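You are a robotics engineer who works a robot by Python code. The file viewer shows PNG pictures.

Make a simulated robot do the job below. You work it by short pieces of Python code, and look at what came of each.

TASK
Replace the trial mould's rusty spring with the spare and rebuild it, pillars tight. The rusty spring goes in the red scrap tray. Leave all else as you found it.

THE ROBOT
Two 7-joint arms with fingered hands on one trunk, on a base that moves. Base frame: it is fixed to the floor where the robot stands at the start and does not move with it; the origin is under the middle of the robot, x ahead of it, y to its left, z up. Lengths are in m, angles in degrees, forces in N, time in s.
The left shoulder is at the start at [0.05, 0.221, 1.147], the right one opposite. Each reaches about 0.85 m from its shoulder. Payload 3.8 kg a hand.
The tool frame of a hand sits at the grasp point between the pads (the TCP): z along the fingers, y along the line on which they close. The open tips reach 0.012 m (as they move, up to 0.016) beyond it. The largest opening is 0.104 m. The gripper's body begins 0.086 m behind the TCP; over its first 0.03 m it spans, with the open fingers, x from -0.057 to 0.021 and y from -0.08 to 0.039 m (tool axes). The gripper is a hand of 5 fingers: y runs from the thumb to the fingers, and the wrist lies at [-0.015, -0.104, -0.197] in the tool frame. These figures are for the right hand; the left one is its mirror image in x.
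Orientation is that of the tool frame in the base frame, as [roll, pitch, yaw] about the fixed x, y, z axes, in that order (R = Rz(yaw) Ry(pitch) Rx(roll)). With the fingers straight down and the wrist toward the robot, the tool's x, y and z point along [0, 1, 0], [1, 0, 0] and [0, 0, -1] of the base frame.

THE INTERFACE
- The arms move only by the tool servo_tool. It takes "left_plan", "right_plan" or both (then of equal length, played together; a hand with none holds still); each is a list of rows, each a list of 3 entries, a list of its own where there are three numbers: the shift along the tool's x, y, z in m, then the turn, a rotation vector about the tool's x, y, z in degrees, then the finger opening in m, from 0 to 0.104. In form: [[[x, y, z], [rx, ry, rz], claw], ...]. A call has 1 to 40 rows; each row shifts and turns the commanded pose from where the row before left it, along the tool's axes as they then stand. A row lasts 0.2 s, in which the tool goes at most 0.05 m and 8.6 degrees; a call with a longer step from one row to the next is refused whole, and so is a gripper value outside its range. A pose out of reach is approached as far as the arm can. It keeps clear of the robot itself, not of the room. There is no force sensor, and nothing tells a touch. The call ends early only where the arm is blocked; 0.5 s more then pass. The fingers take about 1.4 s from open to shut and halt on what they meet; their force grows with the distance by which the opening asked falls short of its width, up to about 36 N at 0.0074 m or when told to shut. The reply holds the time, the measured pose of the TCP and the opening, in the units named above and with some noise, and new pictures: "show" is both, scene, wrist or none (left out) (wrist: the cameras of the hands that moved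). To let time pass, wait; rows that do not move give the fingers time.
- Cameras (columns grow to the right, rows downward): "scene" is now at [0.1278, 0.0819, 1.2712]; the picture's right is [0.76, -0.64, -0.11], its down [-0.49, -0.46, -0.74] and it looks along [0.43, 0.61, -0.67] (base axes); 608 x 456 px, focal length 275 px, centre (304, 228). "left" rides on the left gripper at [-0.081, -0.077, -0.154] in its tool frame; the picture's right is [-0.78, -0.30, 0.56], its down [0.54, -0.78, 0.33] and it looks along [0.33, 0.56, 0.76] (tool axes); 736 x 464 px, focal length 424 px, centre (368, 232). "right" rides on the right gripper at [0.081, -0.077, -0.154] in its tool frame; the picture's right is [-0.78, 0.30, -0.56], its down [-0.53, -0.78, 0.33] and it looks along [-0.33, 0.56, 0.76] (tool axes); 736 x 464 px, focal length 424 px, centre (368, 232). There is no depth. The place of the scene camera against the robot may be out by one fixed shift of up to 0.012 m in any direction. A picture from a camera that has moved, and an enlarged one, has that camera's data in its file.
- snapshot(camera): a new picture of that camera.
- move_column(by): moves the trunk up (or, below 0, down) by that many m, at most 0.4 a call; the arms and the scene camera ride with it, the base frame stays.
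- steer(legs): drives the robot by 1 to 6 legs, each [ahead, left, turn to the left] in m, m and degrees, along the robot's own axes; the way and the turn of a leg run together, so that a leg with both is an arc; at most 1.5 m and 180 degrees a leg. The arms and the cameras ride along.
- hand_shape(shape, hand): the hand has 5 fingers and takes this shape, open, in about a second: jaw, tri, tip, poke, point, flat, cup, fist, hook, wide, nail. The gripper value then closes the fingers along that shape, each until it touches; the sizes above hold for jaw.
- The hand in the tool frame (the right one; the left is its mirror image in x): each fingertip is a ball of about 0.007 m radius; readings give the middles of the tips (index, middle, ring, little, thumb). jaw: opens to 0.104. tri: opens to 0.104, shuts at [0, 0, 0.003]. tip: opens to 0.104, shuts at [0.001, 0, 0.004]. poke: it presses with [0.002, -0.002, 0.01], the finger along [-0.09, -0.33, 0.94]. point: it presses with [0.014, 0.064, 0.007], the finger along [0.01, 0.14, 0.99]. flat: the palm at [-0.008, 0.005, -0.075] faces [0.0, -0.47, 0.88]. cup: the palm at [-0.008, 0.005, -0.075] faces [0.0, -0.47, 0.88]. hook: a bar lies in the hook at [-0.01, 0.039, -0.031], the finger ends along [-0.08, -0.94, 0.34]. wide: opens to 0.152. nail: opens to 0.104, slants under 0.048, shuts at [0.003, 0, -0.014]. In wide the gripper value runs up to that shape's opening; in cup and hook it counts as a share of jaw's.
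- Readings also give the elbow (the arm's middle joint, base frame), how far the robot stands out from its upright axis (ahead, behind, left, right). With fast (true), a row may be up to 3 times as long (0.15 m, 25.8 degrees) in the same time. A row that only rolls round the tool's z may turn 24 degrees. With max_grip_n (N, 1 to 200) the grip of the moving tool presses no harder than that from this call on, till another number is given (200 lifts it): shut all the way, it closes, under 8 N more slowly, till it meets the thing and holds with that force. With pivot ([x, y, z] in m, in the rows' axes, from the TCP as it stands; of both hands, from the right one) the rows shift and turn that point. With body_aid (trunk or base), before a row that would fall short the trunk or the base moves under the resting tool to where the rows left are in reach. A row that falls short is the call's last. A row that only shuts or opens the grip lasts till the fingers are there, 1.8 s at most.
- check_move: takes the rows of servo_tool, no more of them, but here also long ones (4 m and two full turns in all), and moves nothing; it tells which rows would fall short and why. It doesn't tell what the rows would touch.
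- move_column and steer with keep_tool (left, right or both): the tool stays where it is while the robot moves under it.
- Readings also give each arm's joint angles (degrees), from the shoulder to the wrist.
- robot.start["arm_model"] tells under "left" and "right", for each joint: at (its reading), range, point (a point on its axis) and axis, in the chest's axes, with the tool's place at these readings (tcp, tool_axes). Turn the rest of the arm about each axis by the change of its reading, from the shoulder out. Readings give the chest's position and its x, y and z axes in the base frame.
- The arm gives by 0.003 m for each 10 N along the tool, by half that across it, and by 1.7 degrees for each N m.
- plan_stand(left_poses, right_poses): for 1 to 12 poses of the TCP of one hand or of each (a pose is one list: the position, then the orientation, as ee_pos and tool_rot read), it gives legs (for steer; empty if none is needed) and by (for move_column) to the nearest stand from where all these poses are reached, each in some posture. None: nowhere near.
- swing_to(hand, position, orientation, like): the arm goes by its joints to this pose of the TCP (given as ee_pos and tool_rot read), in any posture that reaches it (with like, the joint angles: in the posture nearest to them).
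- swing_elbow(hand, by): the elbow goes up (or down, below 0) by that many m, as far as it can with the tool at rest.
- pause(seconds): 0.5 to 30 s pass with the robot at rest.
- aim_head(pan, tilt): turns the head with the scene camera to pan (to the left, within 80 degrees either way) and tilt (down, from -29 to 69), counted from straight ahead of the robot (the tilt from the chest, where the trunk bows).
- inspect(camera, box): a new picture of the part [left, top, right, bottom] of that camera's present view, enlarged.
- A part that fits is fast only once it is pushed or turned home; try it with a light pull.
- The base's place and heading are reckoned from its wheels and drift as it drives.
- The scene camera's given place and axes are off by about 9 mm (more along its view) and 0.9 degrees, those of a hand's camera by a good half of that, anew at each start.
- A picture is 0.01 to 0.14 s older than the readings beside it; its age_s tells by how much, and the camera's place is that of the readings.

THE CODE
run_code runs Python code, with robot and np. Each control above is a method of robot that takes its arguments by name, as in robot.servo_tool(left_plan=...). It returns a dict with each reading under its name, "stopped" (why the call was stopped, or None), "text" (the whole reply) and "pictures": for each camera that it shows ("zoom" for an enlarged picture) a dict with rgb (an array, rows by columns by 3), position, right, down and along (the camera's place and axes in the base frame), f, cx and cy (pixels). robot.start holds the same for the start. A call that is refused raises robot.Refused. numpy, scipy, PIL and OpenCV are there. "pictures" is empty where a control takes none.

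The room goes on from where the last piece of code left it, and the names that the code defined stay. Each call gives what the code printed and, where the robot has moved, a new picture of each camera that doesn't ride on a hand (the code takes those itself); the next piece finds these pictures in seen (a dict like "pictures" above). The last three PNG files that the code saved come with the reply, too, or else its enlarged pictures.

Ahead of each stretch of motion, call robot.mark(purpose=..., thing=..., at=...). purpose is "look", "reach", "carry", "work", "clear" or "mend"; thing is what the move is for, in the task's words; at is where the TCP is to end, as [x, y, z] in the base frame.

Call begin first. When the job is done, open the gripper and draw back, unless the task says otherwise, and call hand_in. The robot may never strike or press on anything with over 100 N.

Request:
begin()

```text
The code runs in /workdir/runs/start0.
time_s: 0.0
left_ee_pos: [0.3833, 0.4205, 1.0293]
left_tool_rot: [179.9, 0.1, 90.0]
left_finger_gap: 0.1035
left_shape: jaw
left_fingertips: [[-0.0055, 0.0582, 0.0029], [0.0106, 0.0586, 0.0035], [0.0274, 0.0594, 0.001], [0.0426, 0.0575, -0.0186], [-0.0004, -0.0596, 0.0024]]
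left_joint angles: [-1.5, 55.4, 45.7, 128.4, 68.1, -99.3, 11.3]
left_elbow: [0.0444, 0.4747, 0.9962]
right_ee_pos: [0.3604, 0.0563, 1.0387]
right_tool_rot: [-180.0, -0.1, 89.9]
right_finger_gap: 0.1039
right_shape: jaw
right_fingertips: [[0.0057, 0.0585, 0.0027], [-0.0107, 0.0593, 0.0044], [-0.0288, 0.0592, -0.0004], [-0.0434, 0.0572, -0.0192], [0.0001, -0.0597, 0.0018]]
right_joint angles: [96.4, 13.7, -72.5, 123.8, -119.8, 114.6, -82.4]
right_elbow: [0.3425, -0.2644, 1.1474]
trunk travel left (down, up): [-0.225, 0.231]
robot x, y, heading: [-0.0008, 0.0027, 0.1]
stands out: [0.461, 0.316, 0.543, 0.333]
chest position: [0.0114, -0.0003, 1.1515]
chest axes: [[0.99, 0.0, -0.141], [0.0, 1.0, -0.0001], [0.141, 0.0001, 0.99]]
head pan, tilt: [49.9, 36.8]
at 0 s; pictures: scene
```

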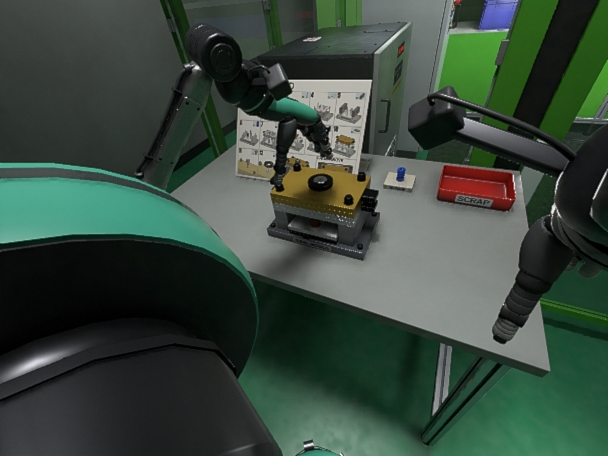

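```python
from PIL import Image
import json
print(robot.start.keys())
print(robot.start['text'])
print(robot.start['arm_model'])
def save(p,name,scale=1):
    im=Image.fromarray(np.asarray(p['rgb']).astype('uint8'))
    if scale!=1: im=im.resize((int(im.width*scale),int(im.height*scale)),Image.LANCZOS)
    im.save(name)
def info(p): return {k:(np.round(v,4).tolist() if not isinstance(v,str) else v) for k,v in p.items() if k!='rgb'}
r=robot.inspect(camera='scene',box=[225,70,385,190]); z1=r['pictures']['zoom']; save(z1,'a.png'); print(info(z1), z1['rgb'].shape)
r=robot.inspect(camera='scene',box=[255,155,395,265]); z2=r['pictures']['zoom']; save(z2,'b.png')
r=robot.snapshot(camera='left'); print(r['pictures'].keys()); L0=r['pictures']['left']; save(L0,'c.png'); print(info(L0))
```

```text
dict_keys(['stopped', 'text', 'time_s', 'left_ee_pos', 'left_tool_rot', 'left_finger_gap', 'left_shape', 'left_fingertips', 'left_joint angles', 'left_elbow', 'right_ee_pos', 'right_tool_rot', 'right_finger_gap', 'right_shape', 'right_fingertips', 'right_joint angles', 'right_elbow', 'trunk travel left (down, up)', 'robot x, y, heading', 'stands out', 'chest position', 'chest axes', 'head pan, tilt', 'pictures', 'arm_model'])
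time_s: 0.0
left_ee_pos: [0.3833, 0.4205, 1.0293]
left_tool_rot: [179.9, 0.1, 90.0]
left_finger_gap: 0.1035
left_shape: jaw
left_fingertips: [[-0.0055, 0.0582, 0.0029], [0.0106, 0.0586, 0.0035], [0.0274, 0.0594, 0.001], [0.0426, 0.0575, -0.0186], [-0.0004, -0.0596, 0.0024]]
left_joint angles: [-1.5, 55.4, 45.7, 128.4, 68.1, -99.3, 11.3]
left_elbow: [0.0444, 0.4747, 0.9962]
right_ee_pos: [0.3604, 0.0563, 1.0387]
right_tool_rot: [-180.0, -0.1, 89.9]
right_finger_gap: 0.1039
right_shape: jaw
right_fingertips: [[0.0057, 0.0585, 0.0027], [-0.0107, 0.0593, 0.0044], [-0.0288, 0.0592, -0.0004], [-0.0434, 0.0572, -0.0192], [0.0001, -0.0597, 0.0018]]
right_joint angles: [96.4, 13.7, -72.5, 123.8, -119.8, 114.6, -82.4]
right_elbow: [0.3425, -0.2644, 1.1474]
trunk travel left (down, up): [-0.225, 0.231]
robot x, y, heading: [-0.0008, 0.0027, 0.1]
stands out: [0.461, 0.316, 0.543, 0.333]
chest position: [0.0114, -0.0003, 1.1515]
chest axes: [[0.99, 0.0, -0.141], [0.0, 1.0, -0.0001], [0.141, 0.0001, 0.99]]
head pan, tilt: [49.9, 36.8]
{'left': {'at': [-1.53, 55.43, 45.72, 128.42, 68.07, -99.3, 11.3], 'range': [[-66.0, 170.0], [-23.0, 147.0], [-147.0, 147.0], [2.0, 144.0], [-164.0, 164.0], [-115.0, 115.0], [-172.0, 172.0]], 'point': [[0.0397, 0.1519, 0.0003], [0.0397, 0.221, 0.0003], [0.0384, 0.2931, -0.0494], [0.0564, 0.4734, -0.1485], [0.1289, 0.4797, -0.0672], [0.2557, 0.4365, 0.1111], [0.2946, 0.4365, 0.0723]], 'axis': [[0.0, -1.0, -0.0001], [0.9996, 0.0, -0.0265], [0.0151, -0.8235, 0.5672], [0.7004, -0.3961, -0.5938], [-0.5685, 0.1935, -0.7996], [-0.1387, -0.9806, -0.1386], [-0.7084, 0.0004, 0.7058]], 'slides': [False, False, False, False, False, False, False], 'tcp': [0.3868, 0.4214, -0.0694], 'tool_axes': [[0.0005, 1.0, -0.0001], [0.99, -0.0005, 0.1409], [0.1409, -0.0002, -0.99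]]}, 'right': {'at': [96.4, 13.71, -72.49, 123.82, -119.81, 114.56, -82.44], 'range': [[-66.0, 170.0], [-23.0, 147.0], [-147.0, 147.0], [2.0, 144.0], [-164.0, 164.0], [-115.0, 115.0], [-172.0, 172.0]], 'point': [[0.0397, -0.1522, 0.0002], [0.0397, -0.2212, 0.0002], [0.1243, -0.242, 0.0097], [0.3273, -0.263, 0.0415], [0.3144, -0.159, 0.0714], [0.23, 0.0421, 0.1181], [0.2689, 0.0421, 0.0792]], 'axis': [[0.0, -1.0, -0.0001], [0.1117, 0.0001, -0.9937], [0.9654, -0.237, 0.1085], [-0.1774, -0.2924, 0.9397], [-0.3787, 0.9016, 0.2091], [-0.6999, -0.1312, -0.702], [0.7082, 0.0001, -0.7061]], 'slides': [False, False, False, False, False, False, False], 'tcp': [0.3611, 0.0571, -0.0625], 'tool_axes': [[0.0002, 1.0, 0.0003], [0.9901, -0.0002, 0.1406], [0.1406, 0.0003, -0.9901]]}}
{'position': [0.1278, 0.0819, 1.2712], 'right': [0.7575, -0.6439, -0.1078], 'down': [-0.4947, -0.4583, -0.7384], 'along': [0.4261, 0.6127, -0.6656], 'f': 1044.1, 'cx': 300.2, 'cy': 600.4, 'age_s': 0.031} (456, 608, 3)
dict_keys(['left'])
{'position': [0.3072, 0.3402, 1.182], 'right': [-0.2967, -0.7765, -0.5559], 'down': [-0.7771, 0.5346, -0.3323], 'along': [0.5552, 0.3334, -0.7619], 'f': 424.1, 'cx': 368.0, 'cy': 232.0, 'age_s': 0.019}
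at 0 s; pictures: a.png, b.png, c.png
```

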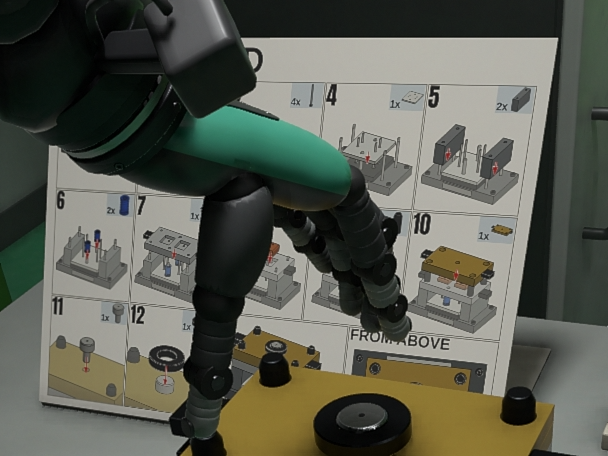

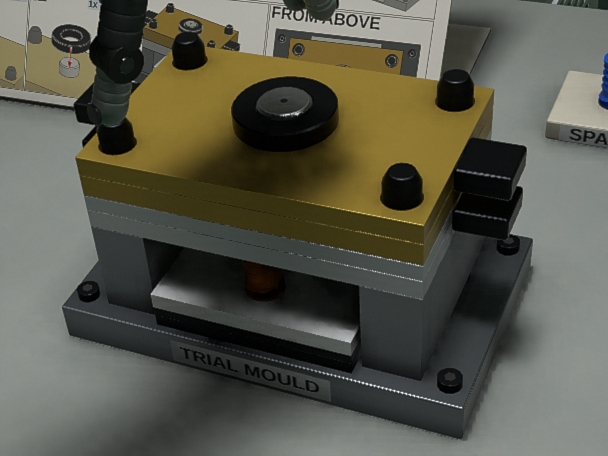

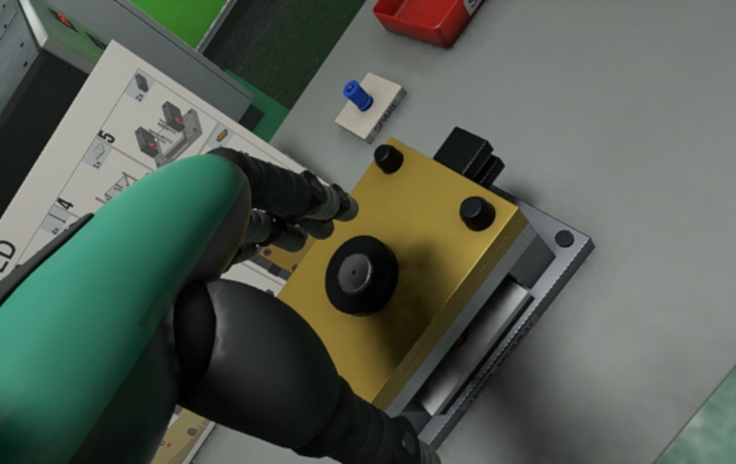

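```python
S0=robot.start['pictures']['scene']
r=robot.snapshot(camera='right'); R0=r['pictures']['right']; save(R0,'a.png'); print(info(R0))
r=robot.inspect(camera='scene',box=[228,110,308,185]); z1=r['pictures']['zoom']; save(z1,'b.png')
r=robot.inspect(camera='scene',box=[295,95,375,175]); z1=r['pictures']['zoom']; save(z1,'c.png')
```

```text
{'position': [0.2838, 0.1388, 1.193], 'right': [0.2963, -0.7759, 0.557], 'down': [-0.7772, -0.5347, -0.3316], 'along': [0.5551, -0.3346, -0.7615], 'f': 424.1, 'cx': 368.0, 'cy': 232.0, 'age_s': 0.038}
at 0 s; pictures: a.png, b.png, c.png
```

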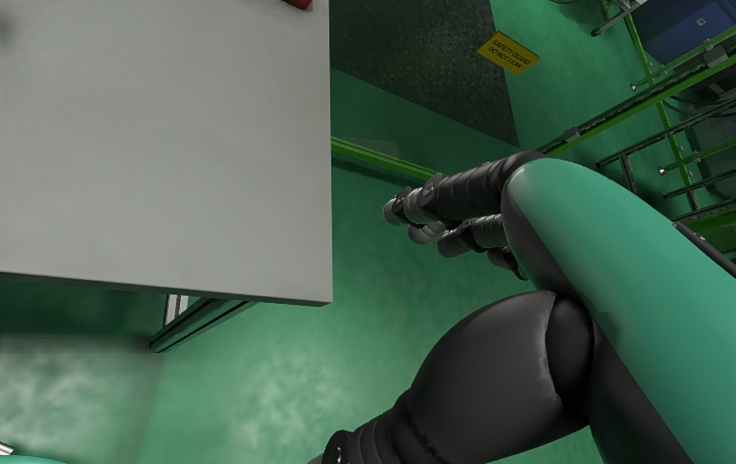

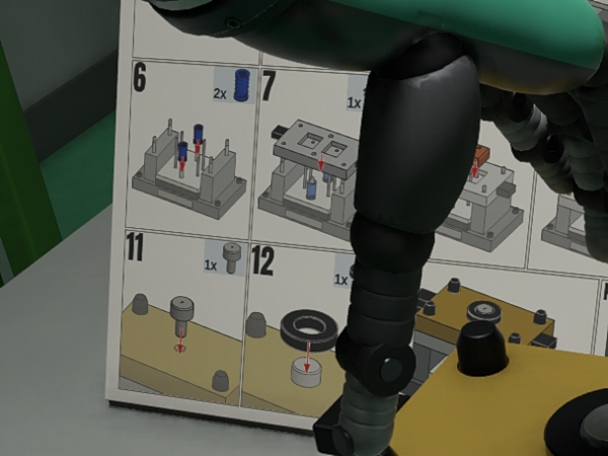

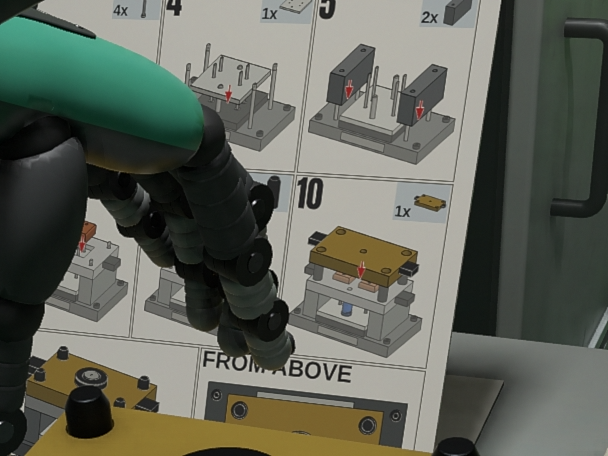

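```python
from scipy.spatial.transform import Rotation as Rot
np.set_printoptions(precision=4,suppress=True,linewidth=160)
def ray(p,u,v):
    d=np.array(p['along'])+np.array(p['right'])*(u-p['cx'])/p['f']+np.array(p['down'])*(v-p['cy'])/p['f']
    return np.array(p['position'],float),d/np.linalg.norm(d)
def tri(*obs):
    A=np.zeros((3,3));b=np.zeros(3);rs=[]
    for p,u,v in obs:
        o,d=ray(p,u,v);M=np.eye(3)-np.outer(d,d);A+=M;b+=M@o;rs.append((o,M))
    x=np.linalg.solve(A,b)
    return x,[round(float(np.linalg.norm(M@(x-o))),4) for o,M in rs]
def onz(p,u,v,z):
    o,d=ray(p,u,v);return o+d*(z-o[2])/d[2]
def proj(p,X):
    v=np.array(X)-np.array(p['position']);a=v@np.array(p['along'])
    return np.array([p['cx']+p['f']*(v@np.array(p['right']))/a,p['cy']+p['f']*(v@np.array(p['down']))/a])
print('FR',tri((z2,403,173),(L0,481,213)))
print('BR',tri((z2,455,77),(L0,385,157)))
print('sprue',tri((z2,284,100),(L0,354,271)))
print('gold FR',tri((z2,424,225),(L0,517,207)))
print('gold BR',tri((z2,494,89),(L0,391,138)))
print('base FR top',tri((z2,465,408),(L0,590,236)))
print('spare top',tri((S0,401,169),(L0,351,88)))
print('table corner',tri((S0,549,371),(R0,332,302)))
for z in (0.8,0.82,0.84):
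    print(z,[onz(S0,u,v,z) for u,v in [(549,371),(250,272),(528,170),(170,195),(235,146)]])
```

```text
FR (array([0.4306, 0.3638, 0.9695]), [0.002, 0.002])
BR (array([0.5108, 0.4019, 0.9661]), [0.0008, 0.0008])
sprue (array([0.4463, 0.4556, 0.9633]), [0.0003, 0.0003])
gold FR (array([0.4293, 0.3474, 0.9512]), [0.0002, 0.0002])
gold BR (array([0.5356, 0.3959, 0.9508]), [0.0004, 0.0004])
base FR top (array([0.4291, 0.3192, 0.8531]), [0.0003, 0.0003])
spare top (array([0.7003, 0.4273, 0.8832]), [0.0019, 0.0019])
table corner (array([0.4328, 0.0071, 0.8637]), [0.0051, 0.0051])
0.8 [array([ 0.4748, -0.0003,  0.8   ]), array([0.2502, 0.4933, 0.8   ]), array([1.0329, 0.2274, 0.8   ]), array([0.2322, 0.9641, 0.8   ]), array([0.5599, 1.1085, 0.8   ])]
0.82 [array([0.4601, 0.0032, 0.82  ]), array([0.245 , 0.4758, 0.82  ]), array([0.9945, 0.2212, 0.82  ]), array([0.2277, 0.9266, 0.82  ]), array([0.5416, 1.0649, 0.82  ])]
0.84 [array([0.4454, 0.0067, 0.84  ]), array([0.2398, 0.4584, 0.84  ]), array([0.9561, 0.2151, 0.84  ]), array([0.2233, 0.8892, 0.84  ]), array([0.5232, 1.0214, 0.84  ])]
at 0 s; pictures: none, as the robot has not moved
```

```python
th=np.radians(24.5)
n=np.array([np.cos(th),np.sin(th)]);t=np.array([-np.sin(th),np.cos(th)])
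c=np.array([0.4463,0.4556])
goal=c-0.50*n
d=goal-np.array([-0.0008,0.0027])
V=np.array([[np.sin(th)/th,-(1-np.cos(th))/th],[(1-np.cos(th))/th,np.sin(th)/th]])
v=np.linalg.solve(V,d);print(goal,v)
robot.mark(purpose='reach',thing='trial mould',at=[0.446,0.456,1.03])
r=robot.steer(legs=[[float(v[0]),float(v[1]),24.4]]);print(r['text'])
r=robot.aim_head(pan=0,tilt=32);print(r['text'])
```

```text
[-0.0087  0.2483] [0.0447 0.2435]
time_s: 2.3
left_ee_pos: [0.1656, 0.7903, 1.0272]
left_tool_rot: [-180.0, 0.0, 114.6]
left_finger_gap: 0.1035
left_shape: jaw
left_fingertips: [[-0.0055, 0.0582, 0.0029], [0.0106, 0.0586, 0.0035], [0.0274, 0.0594, 0.001], [0.0426, 0.0575, -0.0186], [-0.0004, -0.0596, 0.0024]]
left_joint angles: [-1.6, 55.4, 45.7, 128.4, 68.0, -99.3, 11.3]
left_elbow: [-0.1637, 0.6961, 0.9964]
right_ee_pos: [0.2954, 0.4477, 1.039]
right_tool_rot: [-179.9, 0.1, 114.5]
right_finger_gap: 0.1039
right_shape: jaw
right_fingertips: [[0.0057, 0.0585, 0.0027], [-0.0107, 0.0593, 0.0044], [-0.0288, 0.0592, -0.0004], [-0.0434, 0.0572, -0.0192], [0.0001, -0.0597, 0.0018]]
right_joint angles: [96.4, 13.7, -72.5, 123.8, -119.8, 114.5, -82.5]
right_elbow: [0.4105, 0.1473, 1.1481]
trunk travel left (down, up): [-0.225, 0.231]
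robot x, y, heading: [-0.0094, 0.2446, 24.5]
stands out: [0.461, 0.358, 0.544, 0.335]
chest position: [0.0019, 0.2508, 1.1518]
chest axes: [[0.9001, 0.4123, -0.1412], [-0.4166, 0.9091, -0.0014], [0.1278, 0.0601, 0.99]]
head pan, tilt: [49.9, 36.8]
time_s: 3.9
left_ee_pos: [0.1672, 0.7875, 1.0293]
left_tool_rot: [-180.0, -0.1, 114.6]
left_finger_gap: 0.1035
left_shape: jaw
left_fingertips: [[-0.0055, 0.0582, 0.0029], [0.0106, 0.0586, 0.0035], [0.0274, 0.0594, 0.001], [0.0426, 0.0575, -0.0186], [-0.0004, -0.0596, 0.0024]]
left_joint angles: [-1.6, 55.4, 45.7, 128.4, 68.0, -99.3, 11.3]
left_elbow: [-0.1637, 0.6961, 0.9964]
right_ee_pos: [0.2962, 0.4466, 1.039]
right_tool_rot: [180.0, 0.0, 114.5]
right_finger_gap: 0.1039
right_shape: jaw
right_fingertips: [[0.0057, 0.0585, 0.0027], [-0.0107, 0.0593, 0.0044], [-0.0288, 0.0592, -0.0004], [-0.0434, 0.0572, -0.0192], [0.0001, -0.0597, 0.0018]]
right_joint angles: [96.4, 13.7, -72.5, 123.8, -119.8, 114.6, -82.5]
right_elbow: [0.4122, 0.1425, 1.1474]
trunk travel left (down, up): [-0.225, 0.231]
robot x, y, heading: [-0.0093, 0.2442, 24.5]
stands out: [0.461, 0.358, 0.543, 0.335]
chest position: [0.0027, 0.2486, 1.1528]
chest axes: [[0.9002, 0.412, -0.141], [-0.4162, 0.9093, -0.0001], [0.1282, 0.0588, 0.99]]
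head pan, tilt: [-0.1, 32.1]
at 4 s; pictures: scene
```

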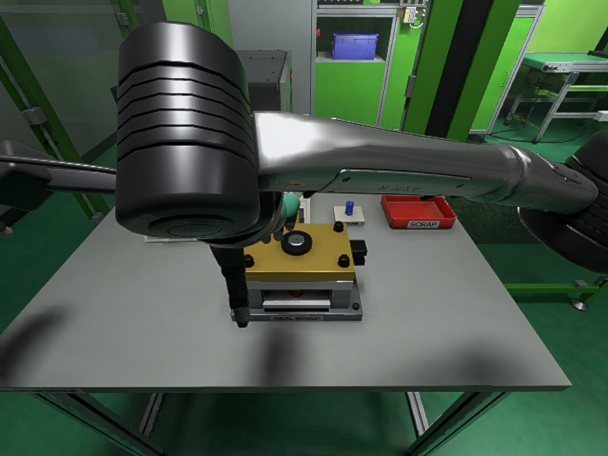

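```python
O=np.array([-0.0093,0.2442,0]); RT=Rot.from_euler('z',24.5,degrees=True).as_matrix()
def toT(X): return RT.T@(np.array(X,float)-O)
def toB(X): return RT@np.array(X,float)+O
def picT(p):
    q=dict(p);q['position']=toT(p['position'])
    for k in('right','down','along'):
        v=RT.T@np.array(p[k],float); q[k]=v/np.linalg.norm(v)
    return q
def snap(c): return picT(robot.snapshot(camera=c)['pictures'][c])
def zoom(c,box): return picT(robot.inspect(camera=c,box=[int(b) for b in box])['pictures']['zoom'])
last=r
def pose(h,r=None):
    r=r or last
    return toT(r[h+'_ee_pos']), RT.T@Rot.from_euler('xyz',r[h+'_tool_rot'],degrees=True).as_matrix()
RD=np.array([[0,1,0],[1,0,0],[0,0,-1.]]).T
def Rz(a): return Rot.from_euler('z',a,degrees=True).as_matrix()
def Ry(a): return Rot.from_euler('y',a,degrees=True).as_matrix()
def Rx(a): return Rot.from_euler('x',a,degrees=True).as_matrix()
for h in('left','right'): print(pose(h))
S1=snap('scene');R1=snap('right');L1=snap('left');print(info(S1))
save(R1,'a.png');save(L1,'b.png')
Z=zoom('scene',[225,205,385,325]);save(Z,'c.png')
```

```text
(array([0.3859, 0.4212, 1.0293]), array([[-0.0017,  1.    , -0.    ],
       [ 1.    ,  0.0017,  0.0017],
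       [ 0.0017, -0.    , -1.    ]]))
(array([0.3619, 0.0575, 1.039 ]), array([[ 0.,  1.,  0.],
       [ 1., -0., -0.],
       [ 0.,  0., -1.]]))
{'position': [0.1721, -0.0003, 1.2742], 'right': [0.0003, -1.0, 0.0003], 'down': [-0.6449, -0.0005, -0.7643], 'along': [0.7643, 0.0001, -0.6449], 'f': 274.8, 'cx': 304.0, 'cy': 228.0, 'age_s': 0.033}
at 4 s; pictures: a.png, b.png, c.png
```

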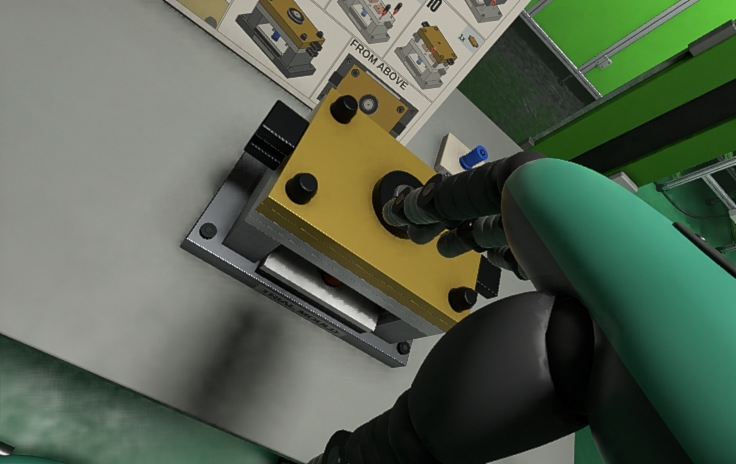

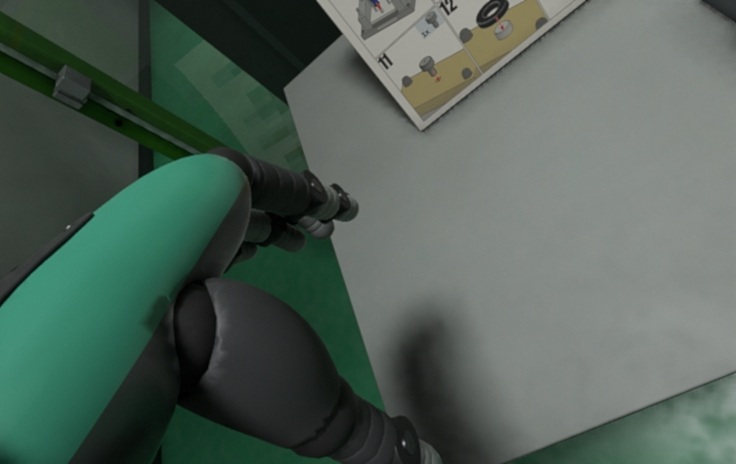

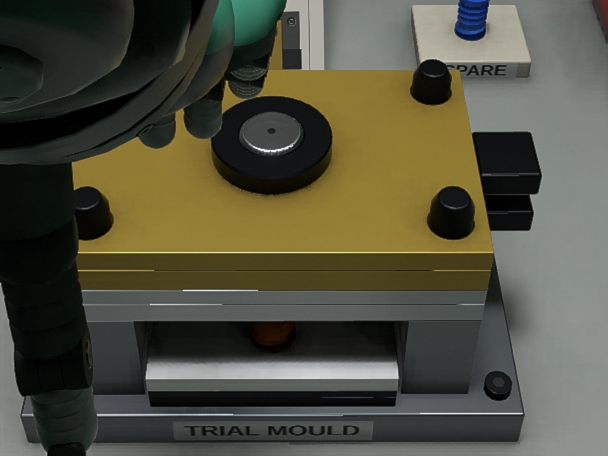

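```python
Za=zoom('right',[220,0,420,126]);save(Za,'a.png',1.5)
Zb=zoom('right',[330,0,530,126]);save(Zb,'b.png',1.5)
Zc=zoom('right',[170,60,500,380]);save(Zc,'c.png',2)
```

```text
at 4 s; pictures: a.png, b.png, c.png
```

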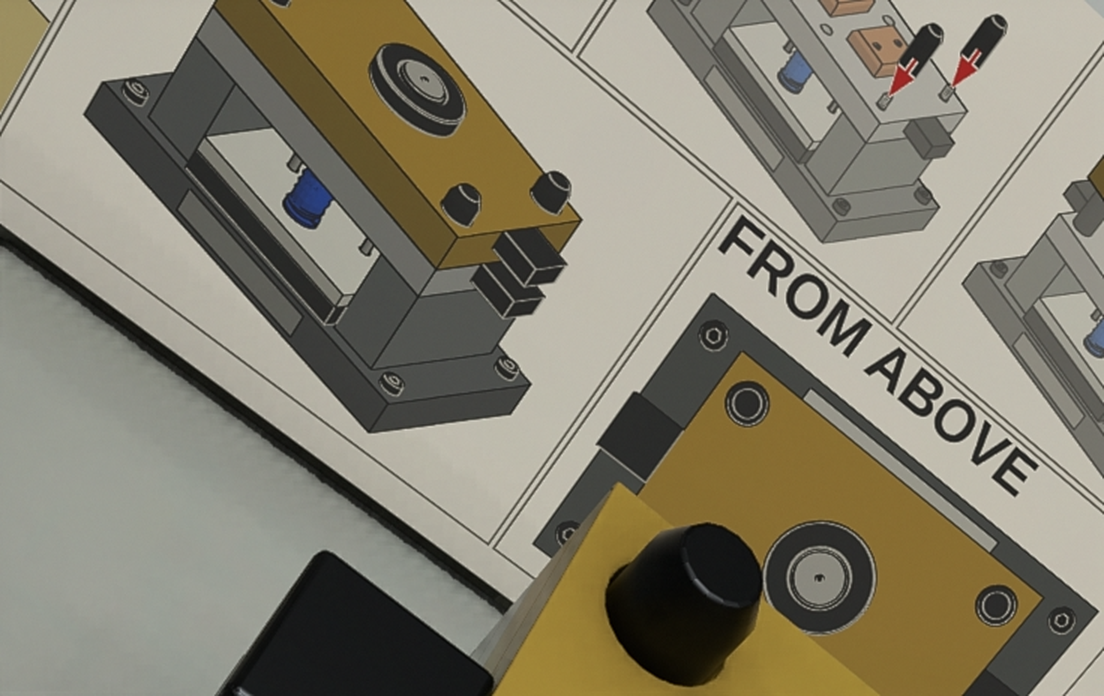

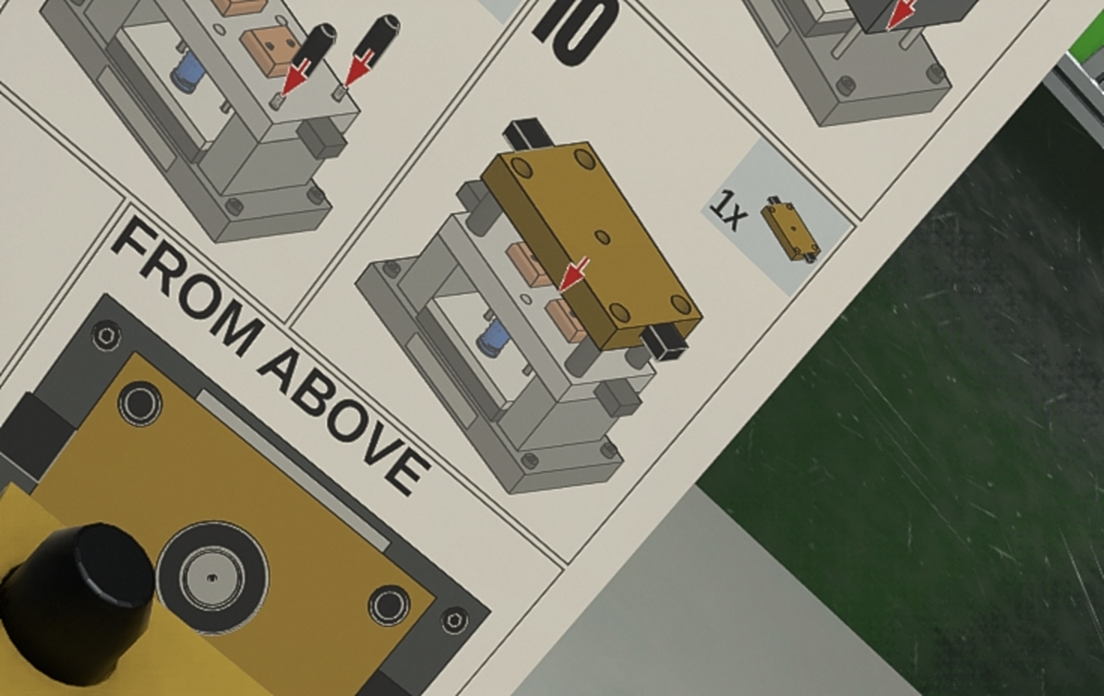

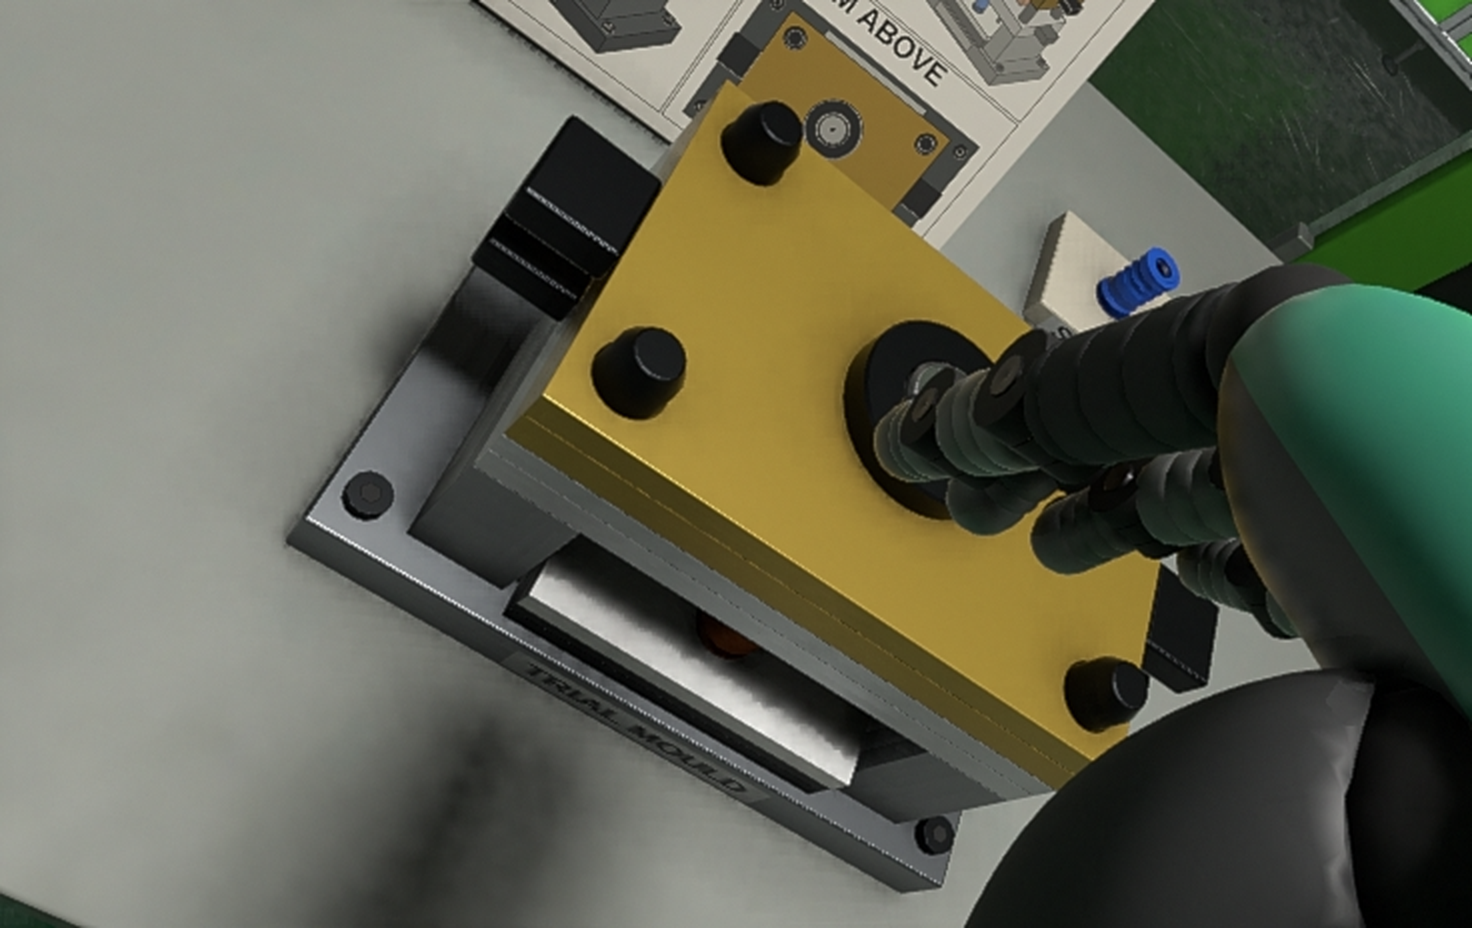

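```python
def T2(a,b): return tri((Z,*a),(Zc,b[0]/2,b[1]/2))
print('FR',T2((453,196),(1129,688)))
print('FL',T2((88,196),(659,351)))
print('baseFL top',T2((21,414),(305,517)))
print('baseFL bot',T2((27,442),(287,541)))
print('baseFR top',T2((524,414),(942,885)))
print('tabR',T2((541,174),(1208,682)))
print('screwFR',T2((499,383),(935,835)))
print('spare',tri((S1,350,203),(Zc,1161/2,268/2)))
zt=0.951
for nm,(u,v) in dict(gFL=(545,395),gBL=(727,81),tFo=(526,190),tBo=(573,116),tBi=(661,179),tFi=(618,251)).items(): print(nm,onz(Zc,u/2,v/2,zt))
for nm,(u,v) in dict(gFR=(492,253),gBR=(460,70),tFo=(541,174),tBo=(531,132),tBi=(473,132),tFi=(482,174)).items(): print(nm,onz(Z,u,v,zt))
```

```text
FR (array([ 0.454 , -0.0591,  0.9747]), [0.0047, 0.0047])
FL (array([0.4706, 0.0895, 0.9567]), [0.0053, 0.0053])
baseFL top (array([0.4346, 0.1317, 0.8495]), [0.0079, 0.0079])
baseFL bot (array([0.4337, 0.1321, 0.8283]), [0.0074, 0.0074])
baseFR top (array([ 0.4281, -0.0974,  0.8617]), [0.0059, 0.0059])
tabR (array([ 0.4828, -0.1012,  0.9597]), [0.0036, 0.0036])
screwFR (array([ 0.4413, -0.0877,  0.8649]), [0.0064, 0.0064])
spare (array([ 0.736 , -0.1151,  0.8776]), [0.0019, 0.0019])
gFL [0.4396 0.109  0.951 ]
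gBL [0.561  0.1093 0.951 ]
tFo [0.4855 0.1373 0.951 ]
tBo [0.5143 0.138  0.951 ]
tBi [0.5153 0.1113 0.951 ]
tFi [0.4869 0.1113 0.951 ]
gFR [ 0.4514 -0.0778  0.951 ]
gBR [ 0.5684 -0.0785  0.951 ]
tFo [ 0.4965 -0.1055  0.951 ]
tBo [ 0.5236 -0.1057  0.951 ]
tBi [ 0.5235 -0.0792  0.951 ]
tFi [ 0.4965 -0.0797  0.951 ]
at 4 s; pictures: none, as the robot has not moved
```

```python
from scipy.spatial.transform import Slerp
cmd={h:[pose(h)[0],RD.copy(),0.104] for h in('left','right')}
cmd['left'][1]=pose('left')[1];cmd['right'][1]=pose('right')[1]
def ease(s): return s*s*(3-2*s)
def seg(a,b,nrow=None,v=0.035,w=7.0,smooth=False):
    p0,R0_,g0=a;p1,R1_,g1=b
    rv=Rot.from_matrix(R0_.T@R1_).as_rotvec()
    k=1.5 if smooth else 1
    N=nrow or max(1,int(np.ceil(k*max(np.linalg.norm(p1-p0)/v,np.degrees(np.linalg.norm(rv))/w)-1e-9)))
    out=[]
    for i in range(1,N+1):
        s=i/N; s=ease(s) if smooth else s
        out.append([p0+(p1-p0)*s,R0_@Rot.from_rotvec(rv*s).as_matrix(),g0+(g1-g0)*i/N])
    return out
def rows(start,ps):
    out=[];p,R,_=start
    for q,Q,g in ps:
        out.append([[float(x) for x in R.T@(q-p)],[float(x) for x in np.degrees(Rot.from_matrix(R.T@Q).as_rotvec())],float(min(max(g,0),0.104))]);p,R=q,Q
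    return out
def W(p,R=None,g=None,h=None):
    return [np.array(p,float),RD if R is None else R,g]
def path(h,wps,start=None,**kw):
    cur=start or cmd[h];ps=[]
    for wp in wps:
        k=dict(kw)
        if len(wp)>3:k.update(wp[3])
        tgt=[np.array(wp[0],float),cur[1] if wp[1] is None else wp[1],cur[2] if wp[2] is None else wp[2]]
        ps+=seg(cur,tgt,**k);cur=ps[-1]
    return ps
def eul(R): return np.round(Rot.from_matrix(R@RD.T).as_euler('xyz',degrees=True),1)
def rep(r,hs=('left','right')):
    print('t',r['time_s'],'stopped',r['stopped'])
    for h in hs:
        p,R=pose(h,r);print(h,p,eul(R),'gap',r[h+'_finger_gap'],'err(mm)',np.round((p-cmd[h][0])*1000,1),'J',r[h+'_joint angles'])
def play(left=None,right=None,**kw):
    global last
    a={}
    if left and right:
        N=max(len(left),len(right));left=left+[left[-1]]*(N-len(left));right=right+[right[-1]]*(N-len(right))
    if left:a['left_plan']=rows(cmd['left'],left)
    if right:a['right_plan']=rows(cmd['right'],right)
    r=robot.servo_tool(**a,**kw);last=r
    if left:cmd['left']=list(left[-1])
    if right:cmd['right']=list(right[-1])
    rep(r,[h for h,x in(('left',left),('right',right)) if x])
    if r['stopped']: print(r['text'])
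    return r
def chk(left=None,right=None,sl=None,sr=None):
    a={}
    if left and right:
        N=max(len(left),len(right));left=left+[left[-1]]*(N-len(left));right=right+[right[-1]]*(N-len(right))
    if left:a['left_plan']=rows(cmd['left'],left)
    if right:a['right_plan']=rows(cmd['right'],right)
    r=robot.check_move(**a);print(r['text']);return r
def mark(p,thing,at): robot.mark(purpose=p,thing=thing,at=[float(x) for x in toB(at)])
def long(pts,R=RD,g=0.05): return [[np.array(p,float),R,g] for p in pts]
_=chk(right=long([(0.5,-0.13,1.02),(0.5,-0.095,0.94),(0.5,-0.095,1.03),(0.48,-0.33,1.03),(0.48,-0.33,0.85)]),left=long([(0.5,0.15,1.02),(0.5,0.125,0.94),(0.5,0.125,1.03),(0.48,-0.11,1.03),(0.48,-0.11,0.85)]))
_=chk(right=long([(0.5,-0.13,1.02),(0.5,-0.095,0.94),(0.5,-0.095,1.03),(0.48,0.17,1.03),(0.48,0.17,0.85)]),left=long([(0.5,0.15,1.02),(0.5,0.125,0.94),(0.5,0.125,1.03),(0.48,0.39,1.03),(0.48,0.39,0.85)]))
_=chk(right=long([(0.5,-0.13,1.02),(0.73,-0.115,0.95),(0.73,-0.115,0.87),(0.73,-0.3,0.95)]))
```

```text
every row is in reach
left fingertips at the last pose, as now bent (base frame): [[0.527, 0.362, 0.848], [0.521, 0.378, 0.847], [0.515, 0.394, 0.85], [0.506, 0.406, 0.869], [0.418, 0.319, 0.849]]
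right fingertips at the last pose, as now bent (base frame): [[0.615, 0.173, 0.847], [0.623, 0.158, 0.846], [0.63, 0.143, 0.85], [0.634, 0.128, 0.869], [0.511, 0.119, 0.848]]
every row is in reach
left fingertips at the last pose, as now bent (base frame): [[0.32, 0.817, 0.846], [0.314, 0.833, 0.845], [0.308, 0.849, 0.849], [0.299, 0.861, 0.868], [0.211, 0.774, 0.847]]
right fingertips at the last pose, as now bent (base frame): [[0.406, 0.628, 0.847], [0.414, 0.613, 0.846], [0.421, 0.597, 0.85], [0.426, 0.583, 0.869], [0.302, 0.574, 0.848]]
every row is in reach
right fingertips at the last pose, as now bent (base frame): [[0.829, 0.305, 0.947], [0.837, 0.29, 0.946], [0.844, 0.274, 0.95], [0.849, 0.26, 0.969], [0.726, 0.251, 0.948]]
at 4 s; pictures: scene
```

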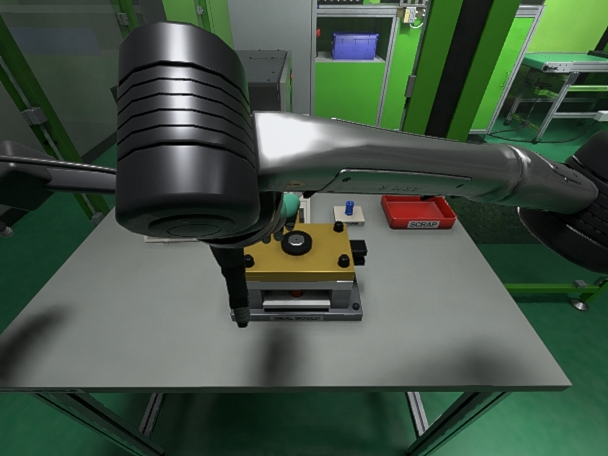

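```python
mark('reach','top plate of the trial mould',(0.495,-0.125,1.02))
r=play(right=path('right',[((0.495,-0.125,1.02),RD,0.07)],smooth=True,v=0.045))
S2=snap('scene');R2=snap('right');save(R2,'a.png',1.5)
Zs=zoom('scene',[130,110,320,250]);save(Zs,'b.png',2)
Zm=zoom('scene',[225,205,385,325]);save(Zm,'c.png',2)
```

```text
t 5.9 stopped None
right [ 0.4963 -0.1261  1.0198] [ 0.  0. -0.] gap 0.0704 err(mm) [ 1.3 -1.1 -0.2] J [100.6, 52.3, -79.9, 121.7, -116.9, 85.9, -111.5]
at 6 s; pictures: scene, a.png, b.png, c.png
```

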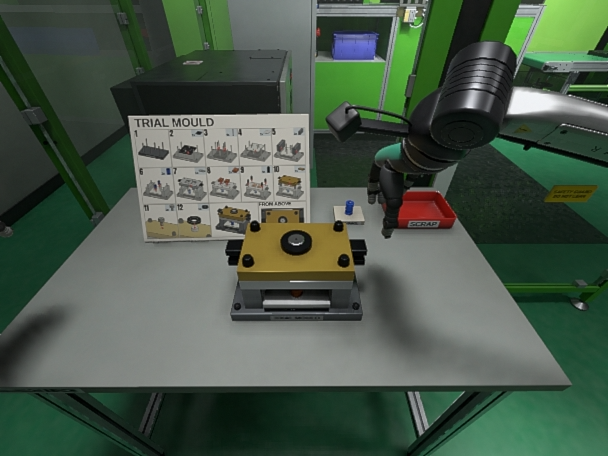

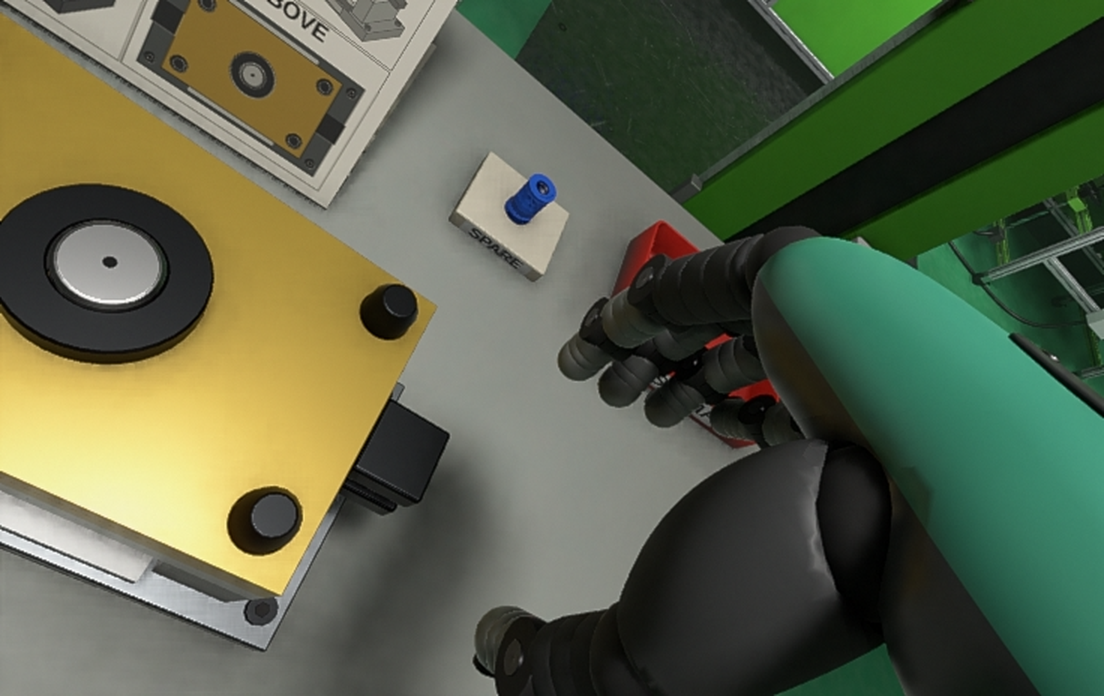

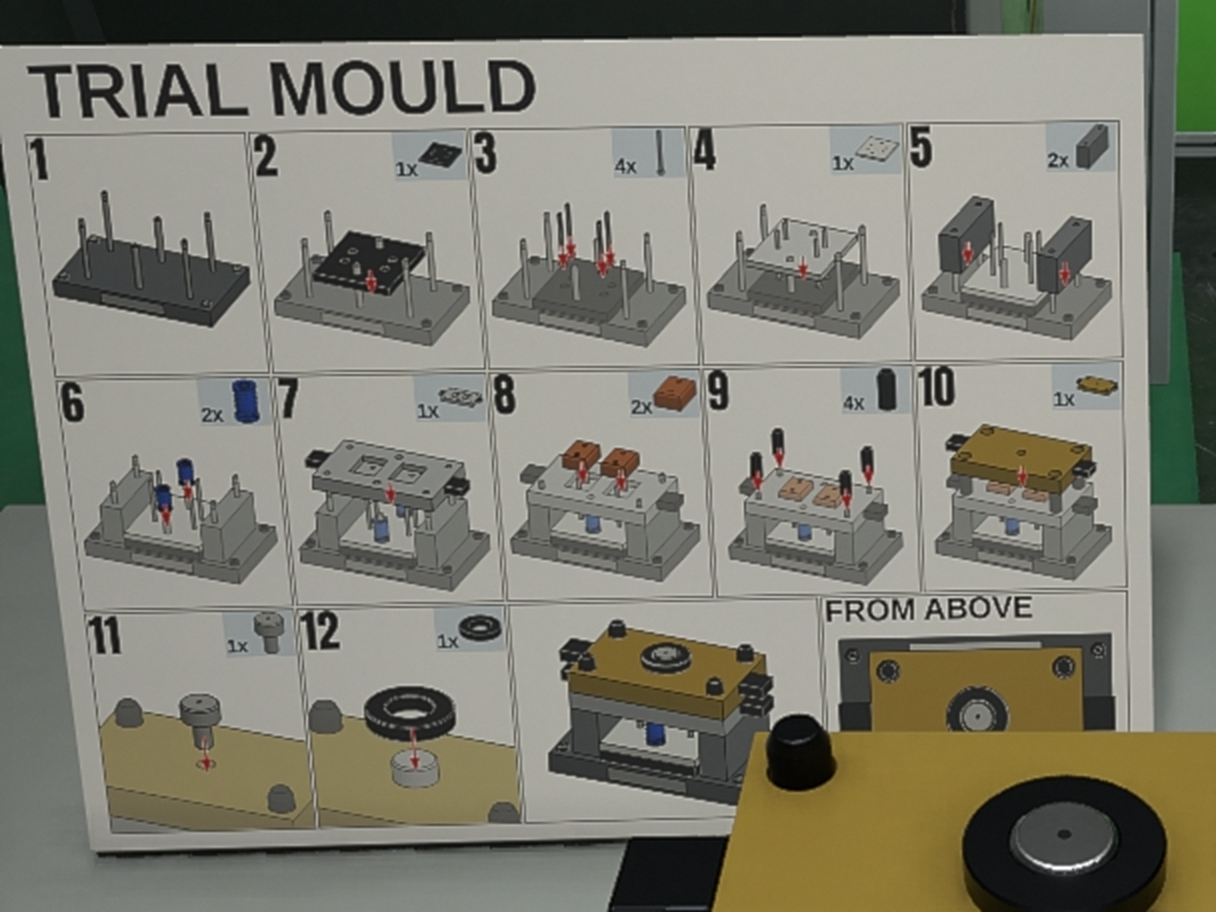

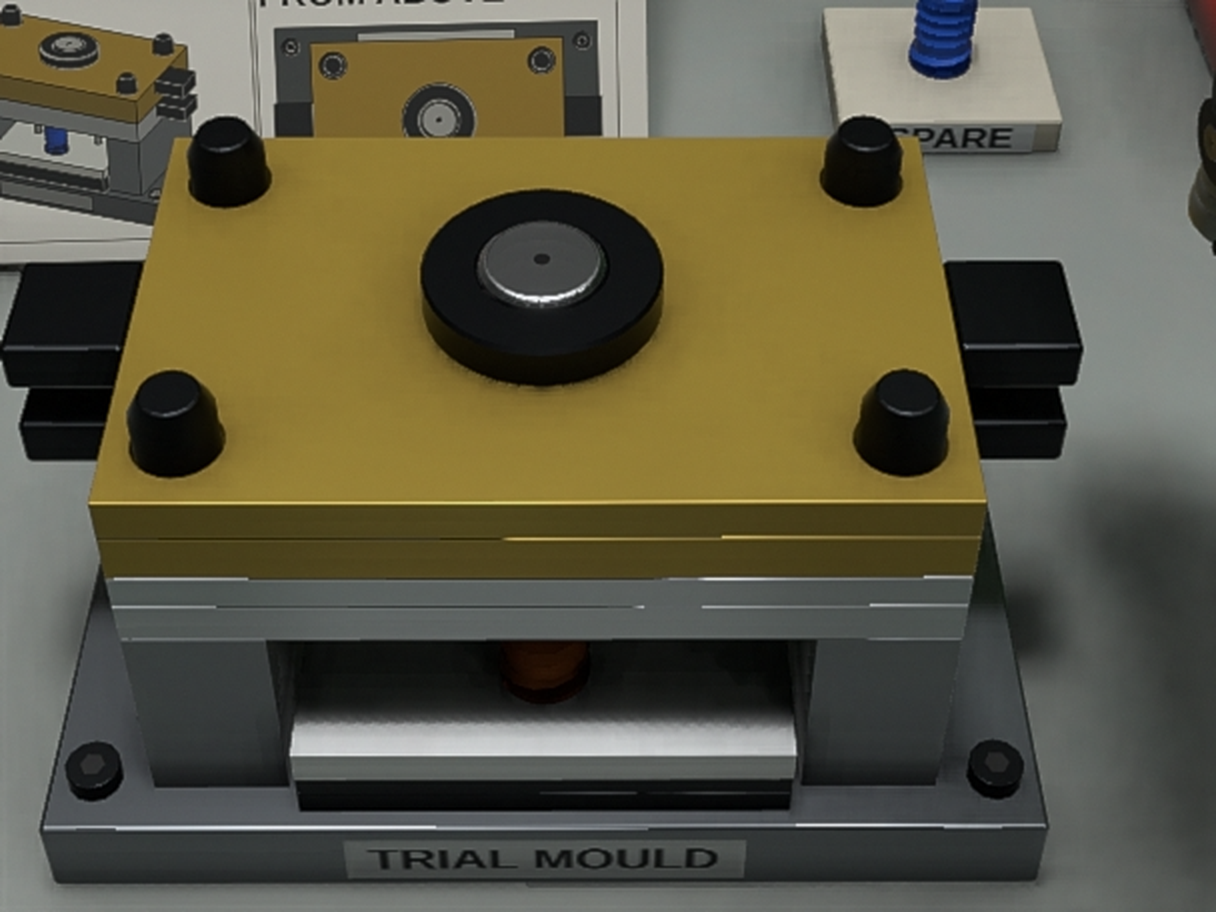

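```python
save(zoom('scene',[138,163,212,207]),'a.png',2)
save(zoom('scene',[205,163,279,207]),'b.png',2)
save(zoom('scene',[240,128,314,205]),'c.png',2)
```

```text
at 6 s; pictures: a.png, b.png, c.png
```

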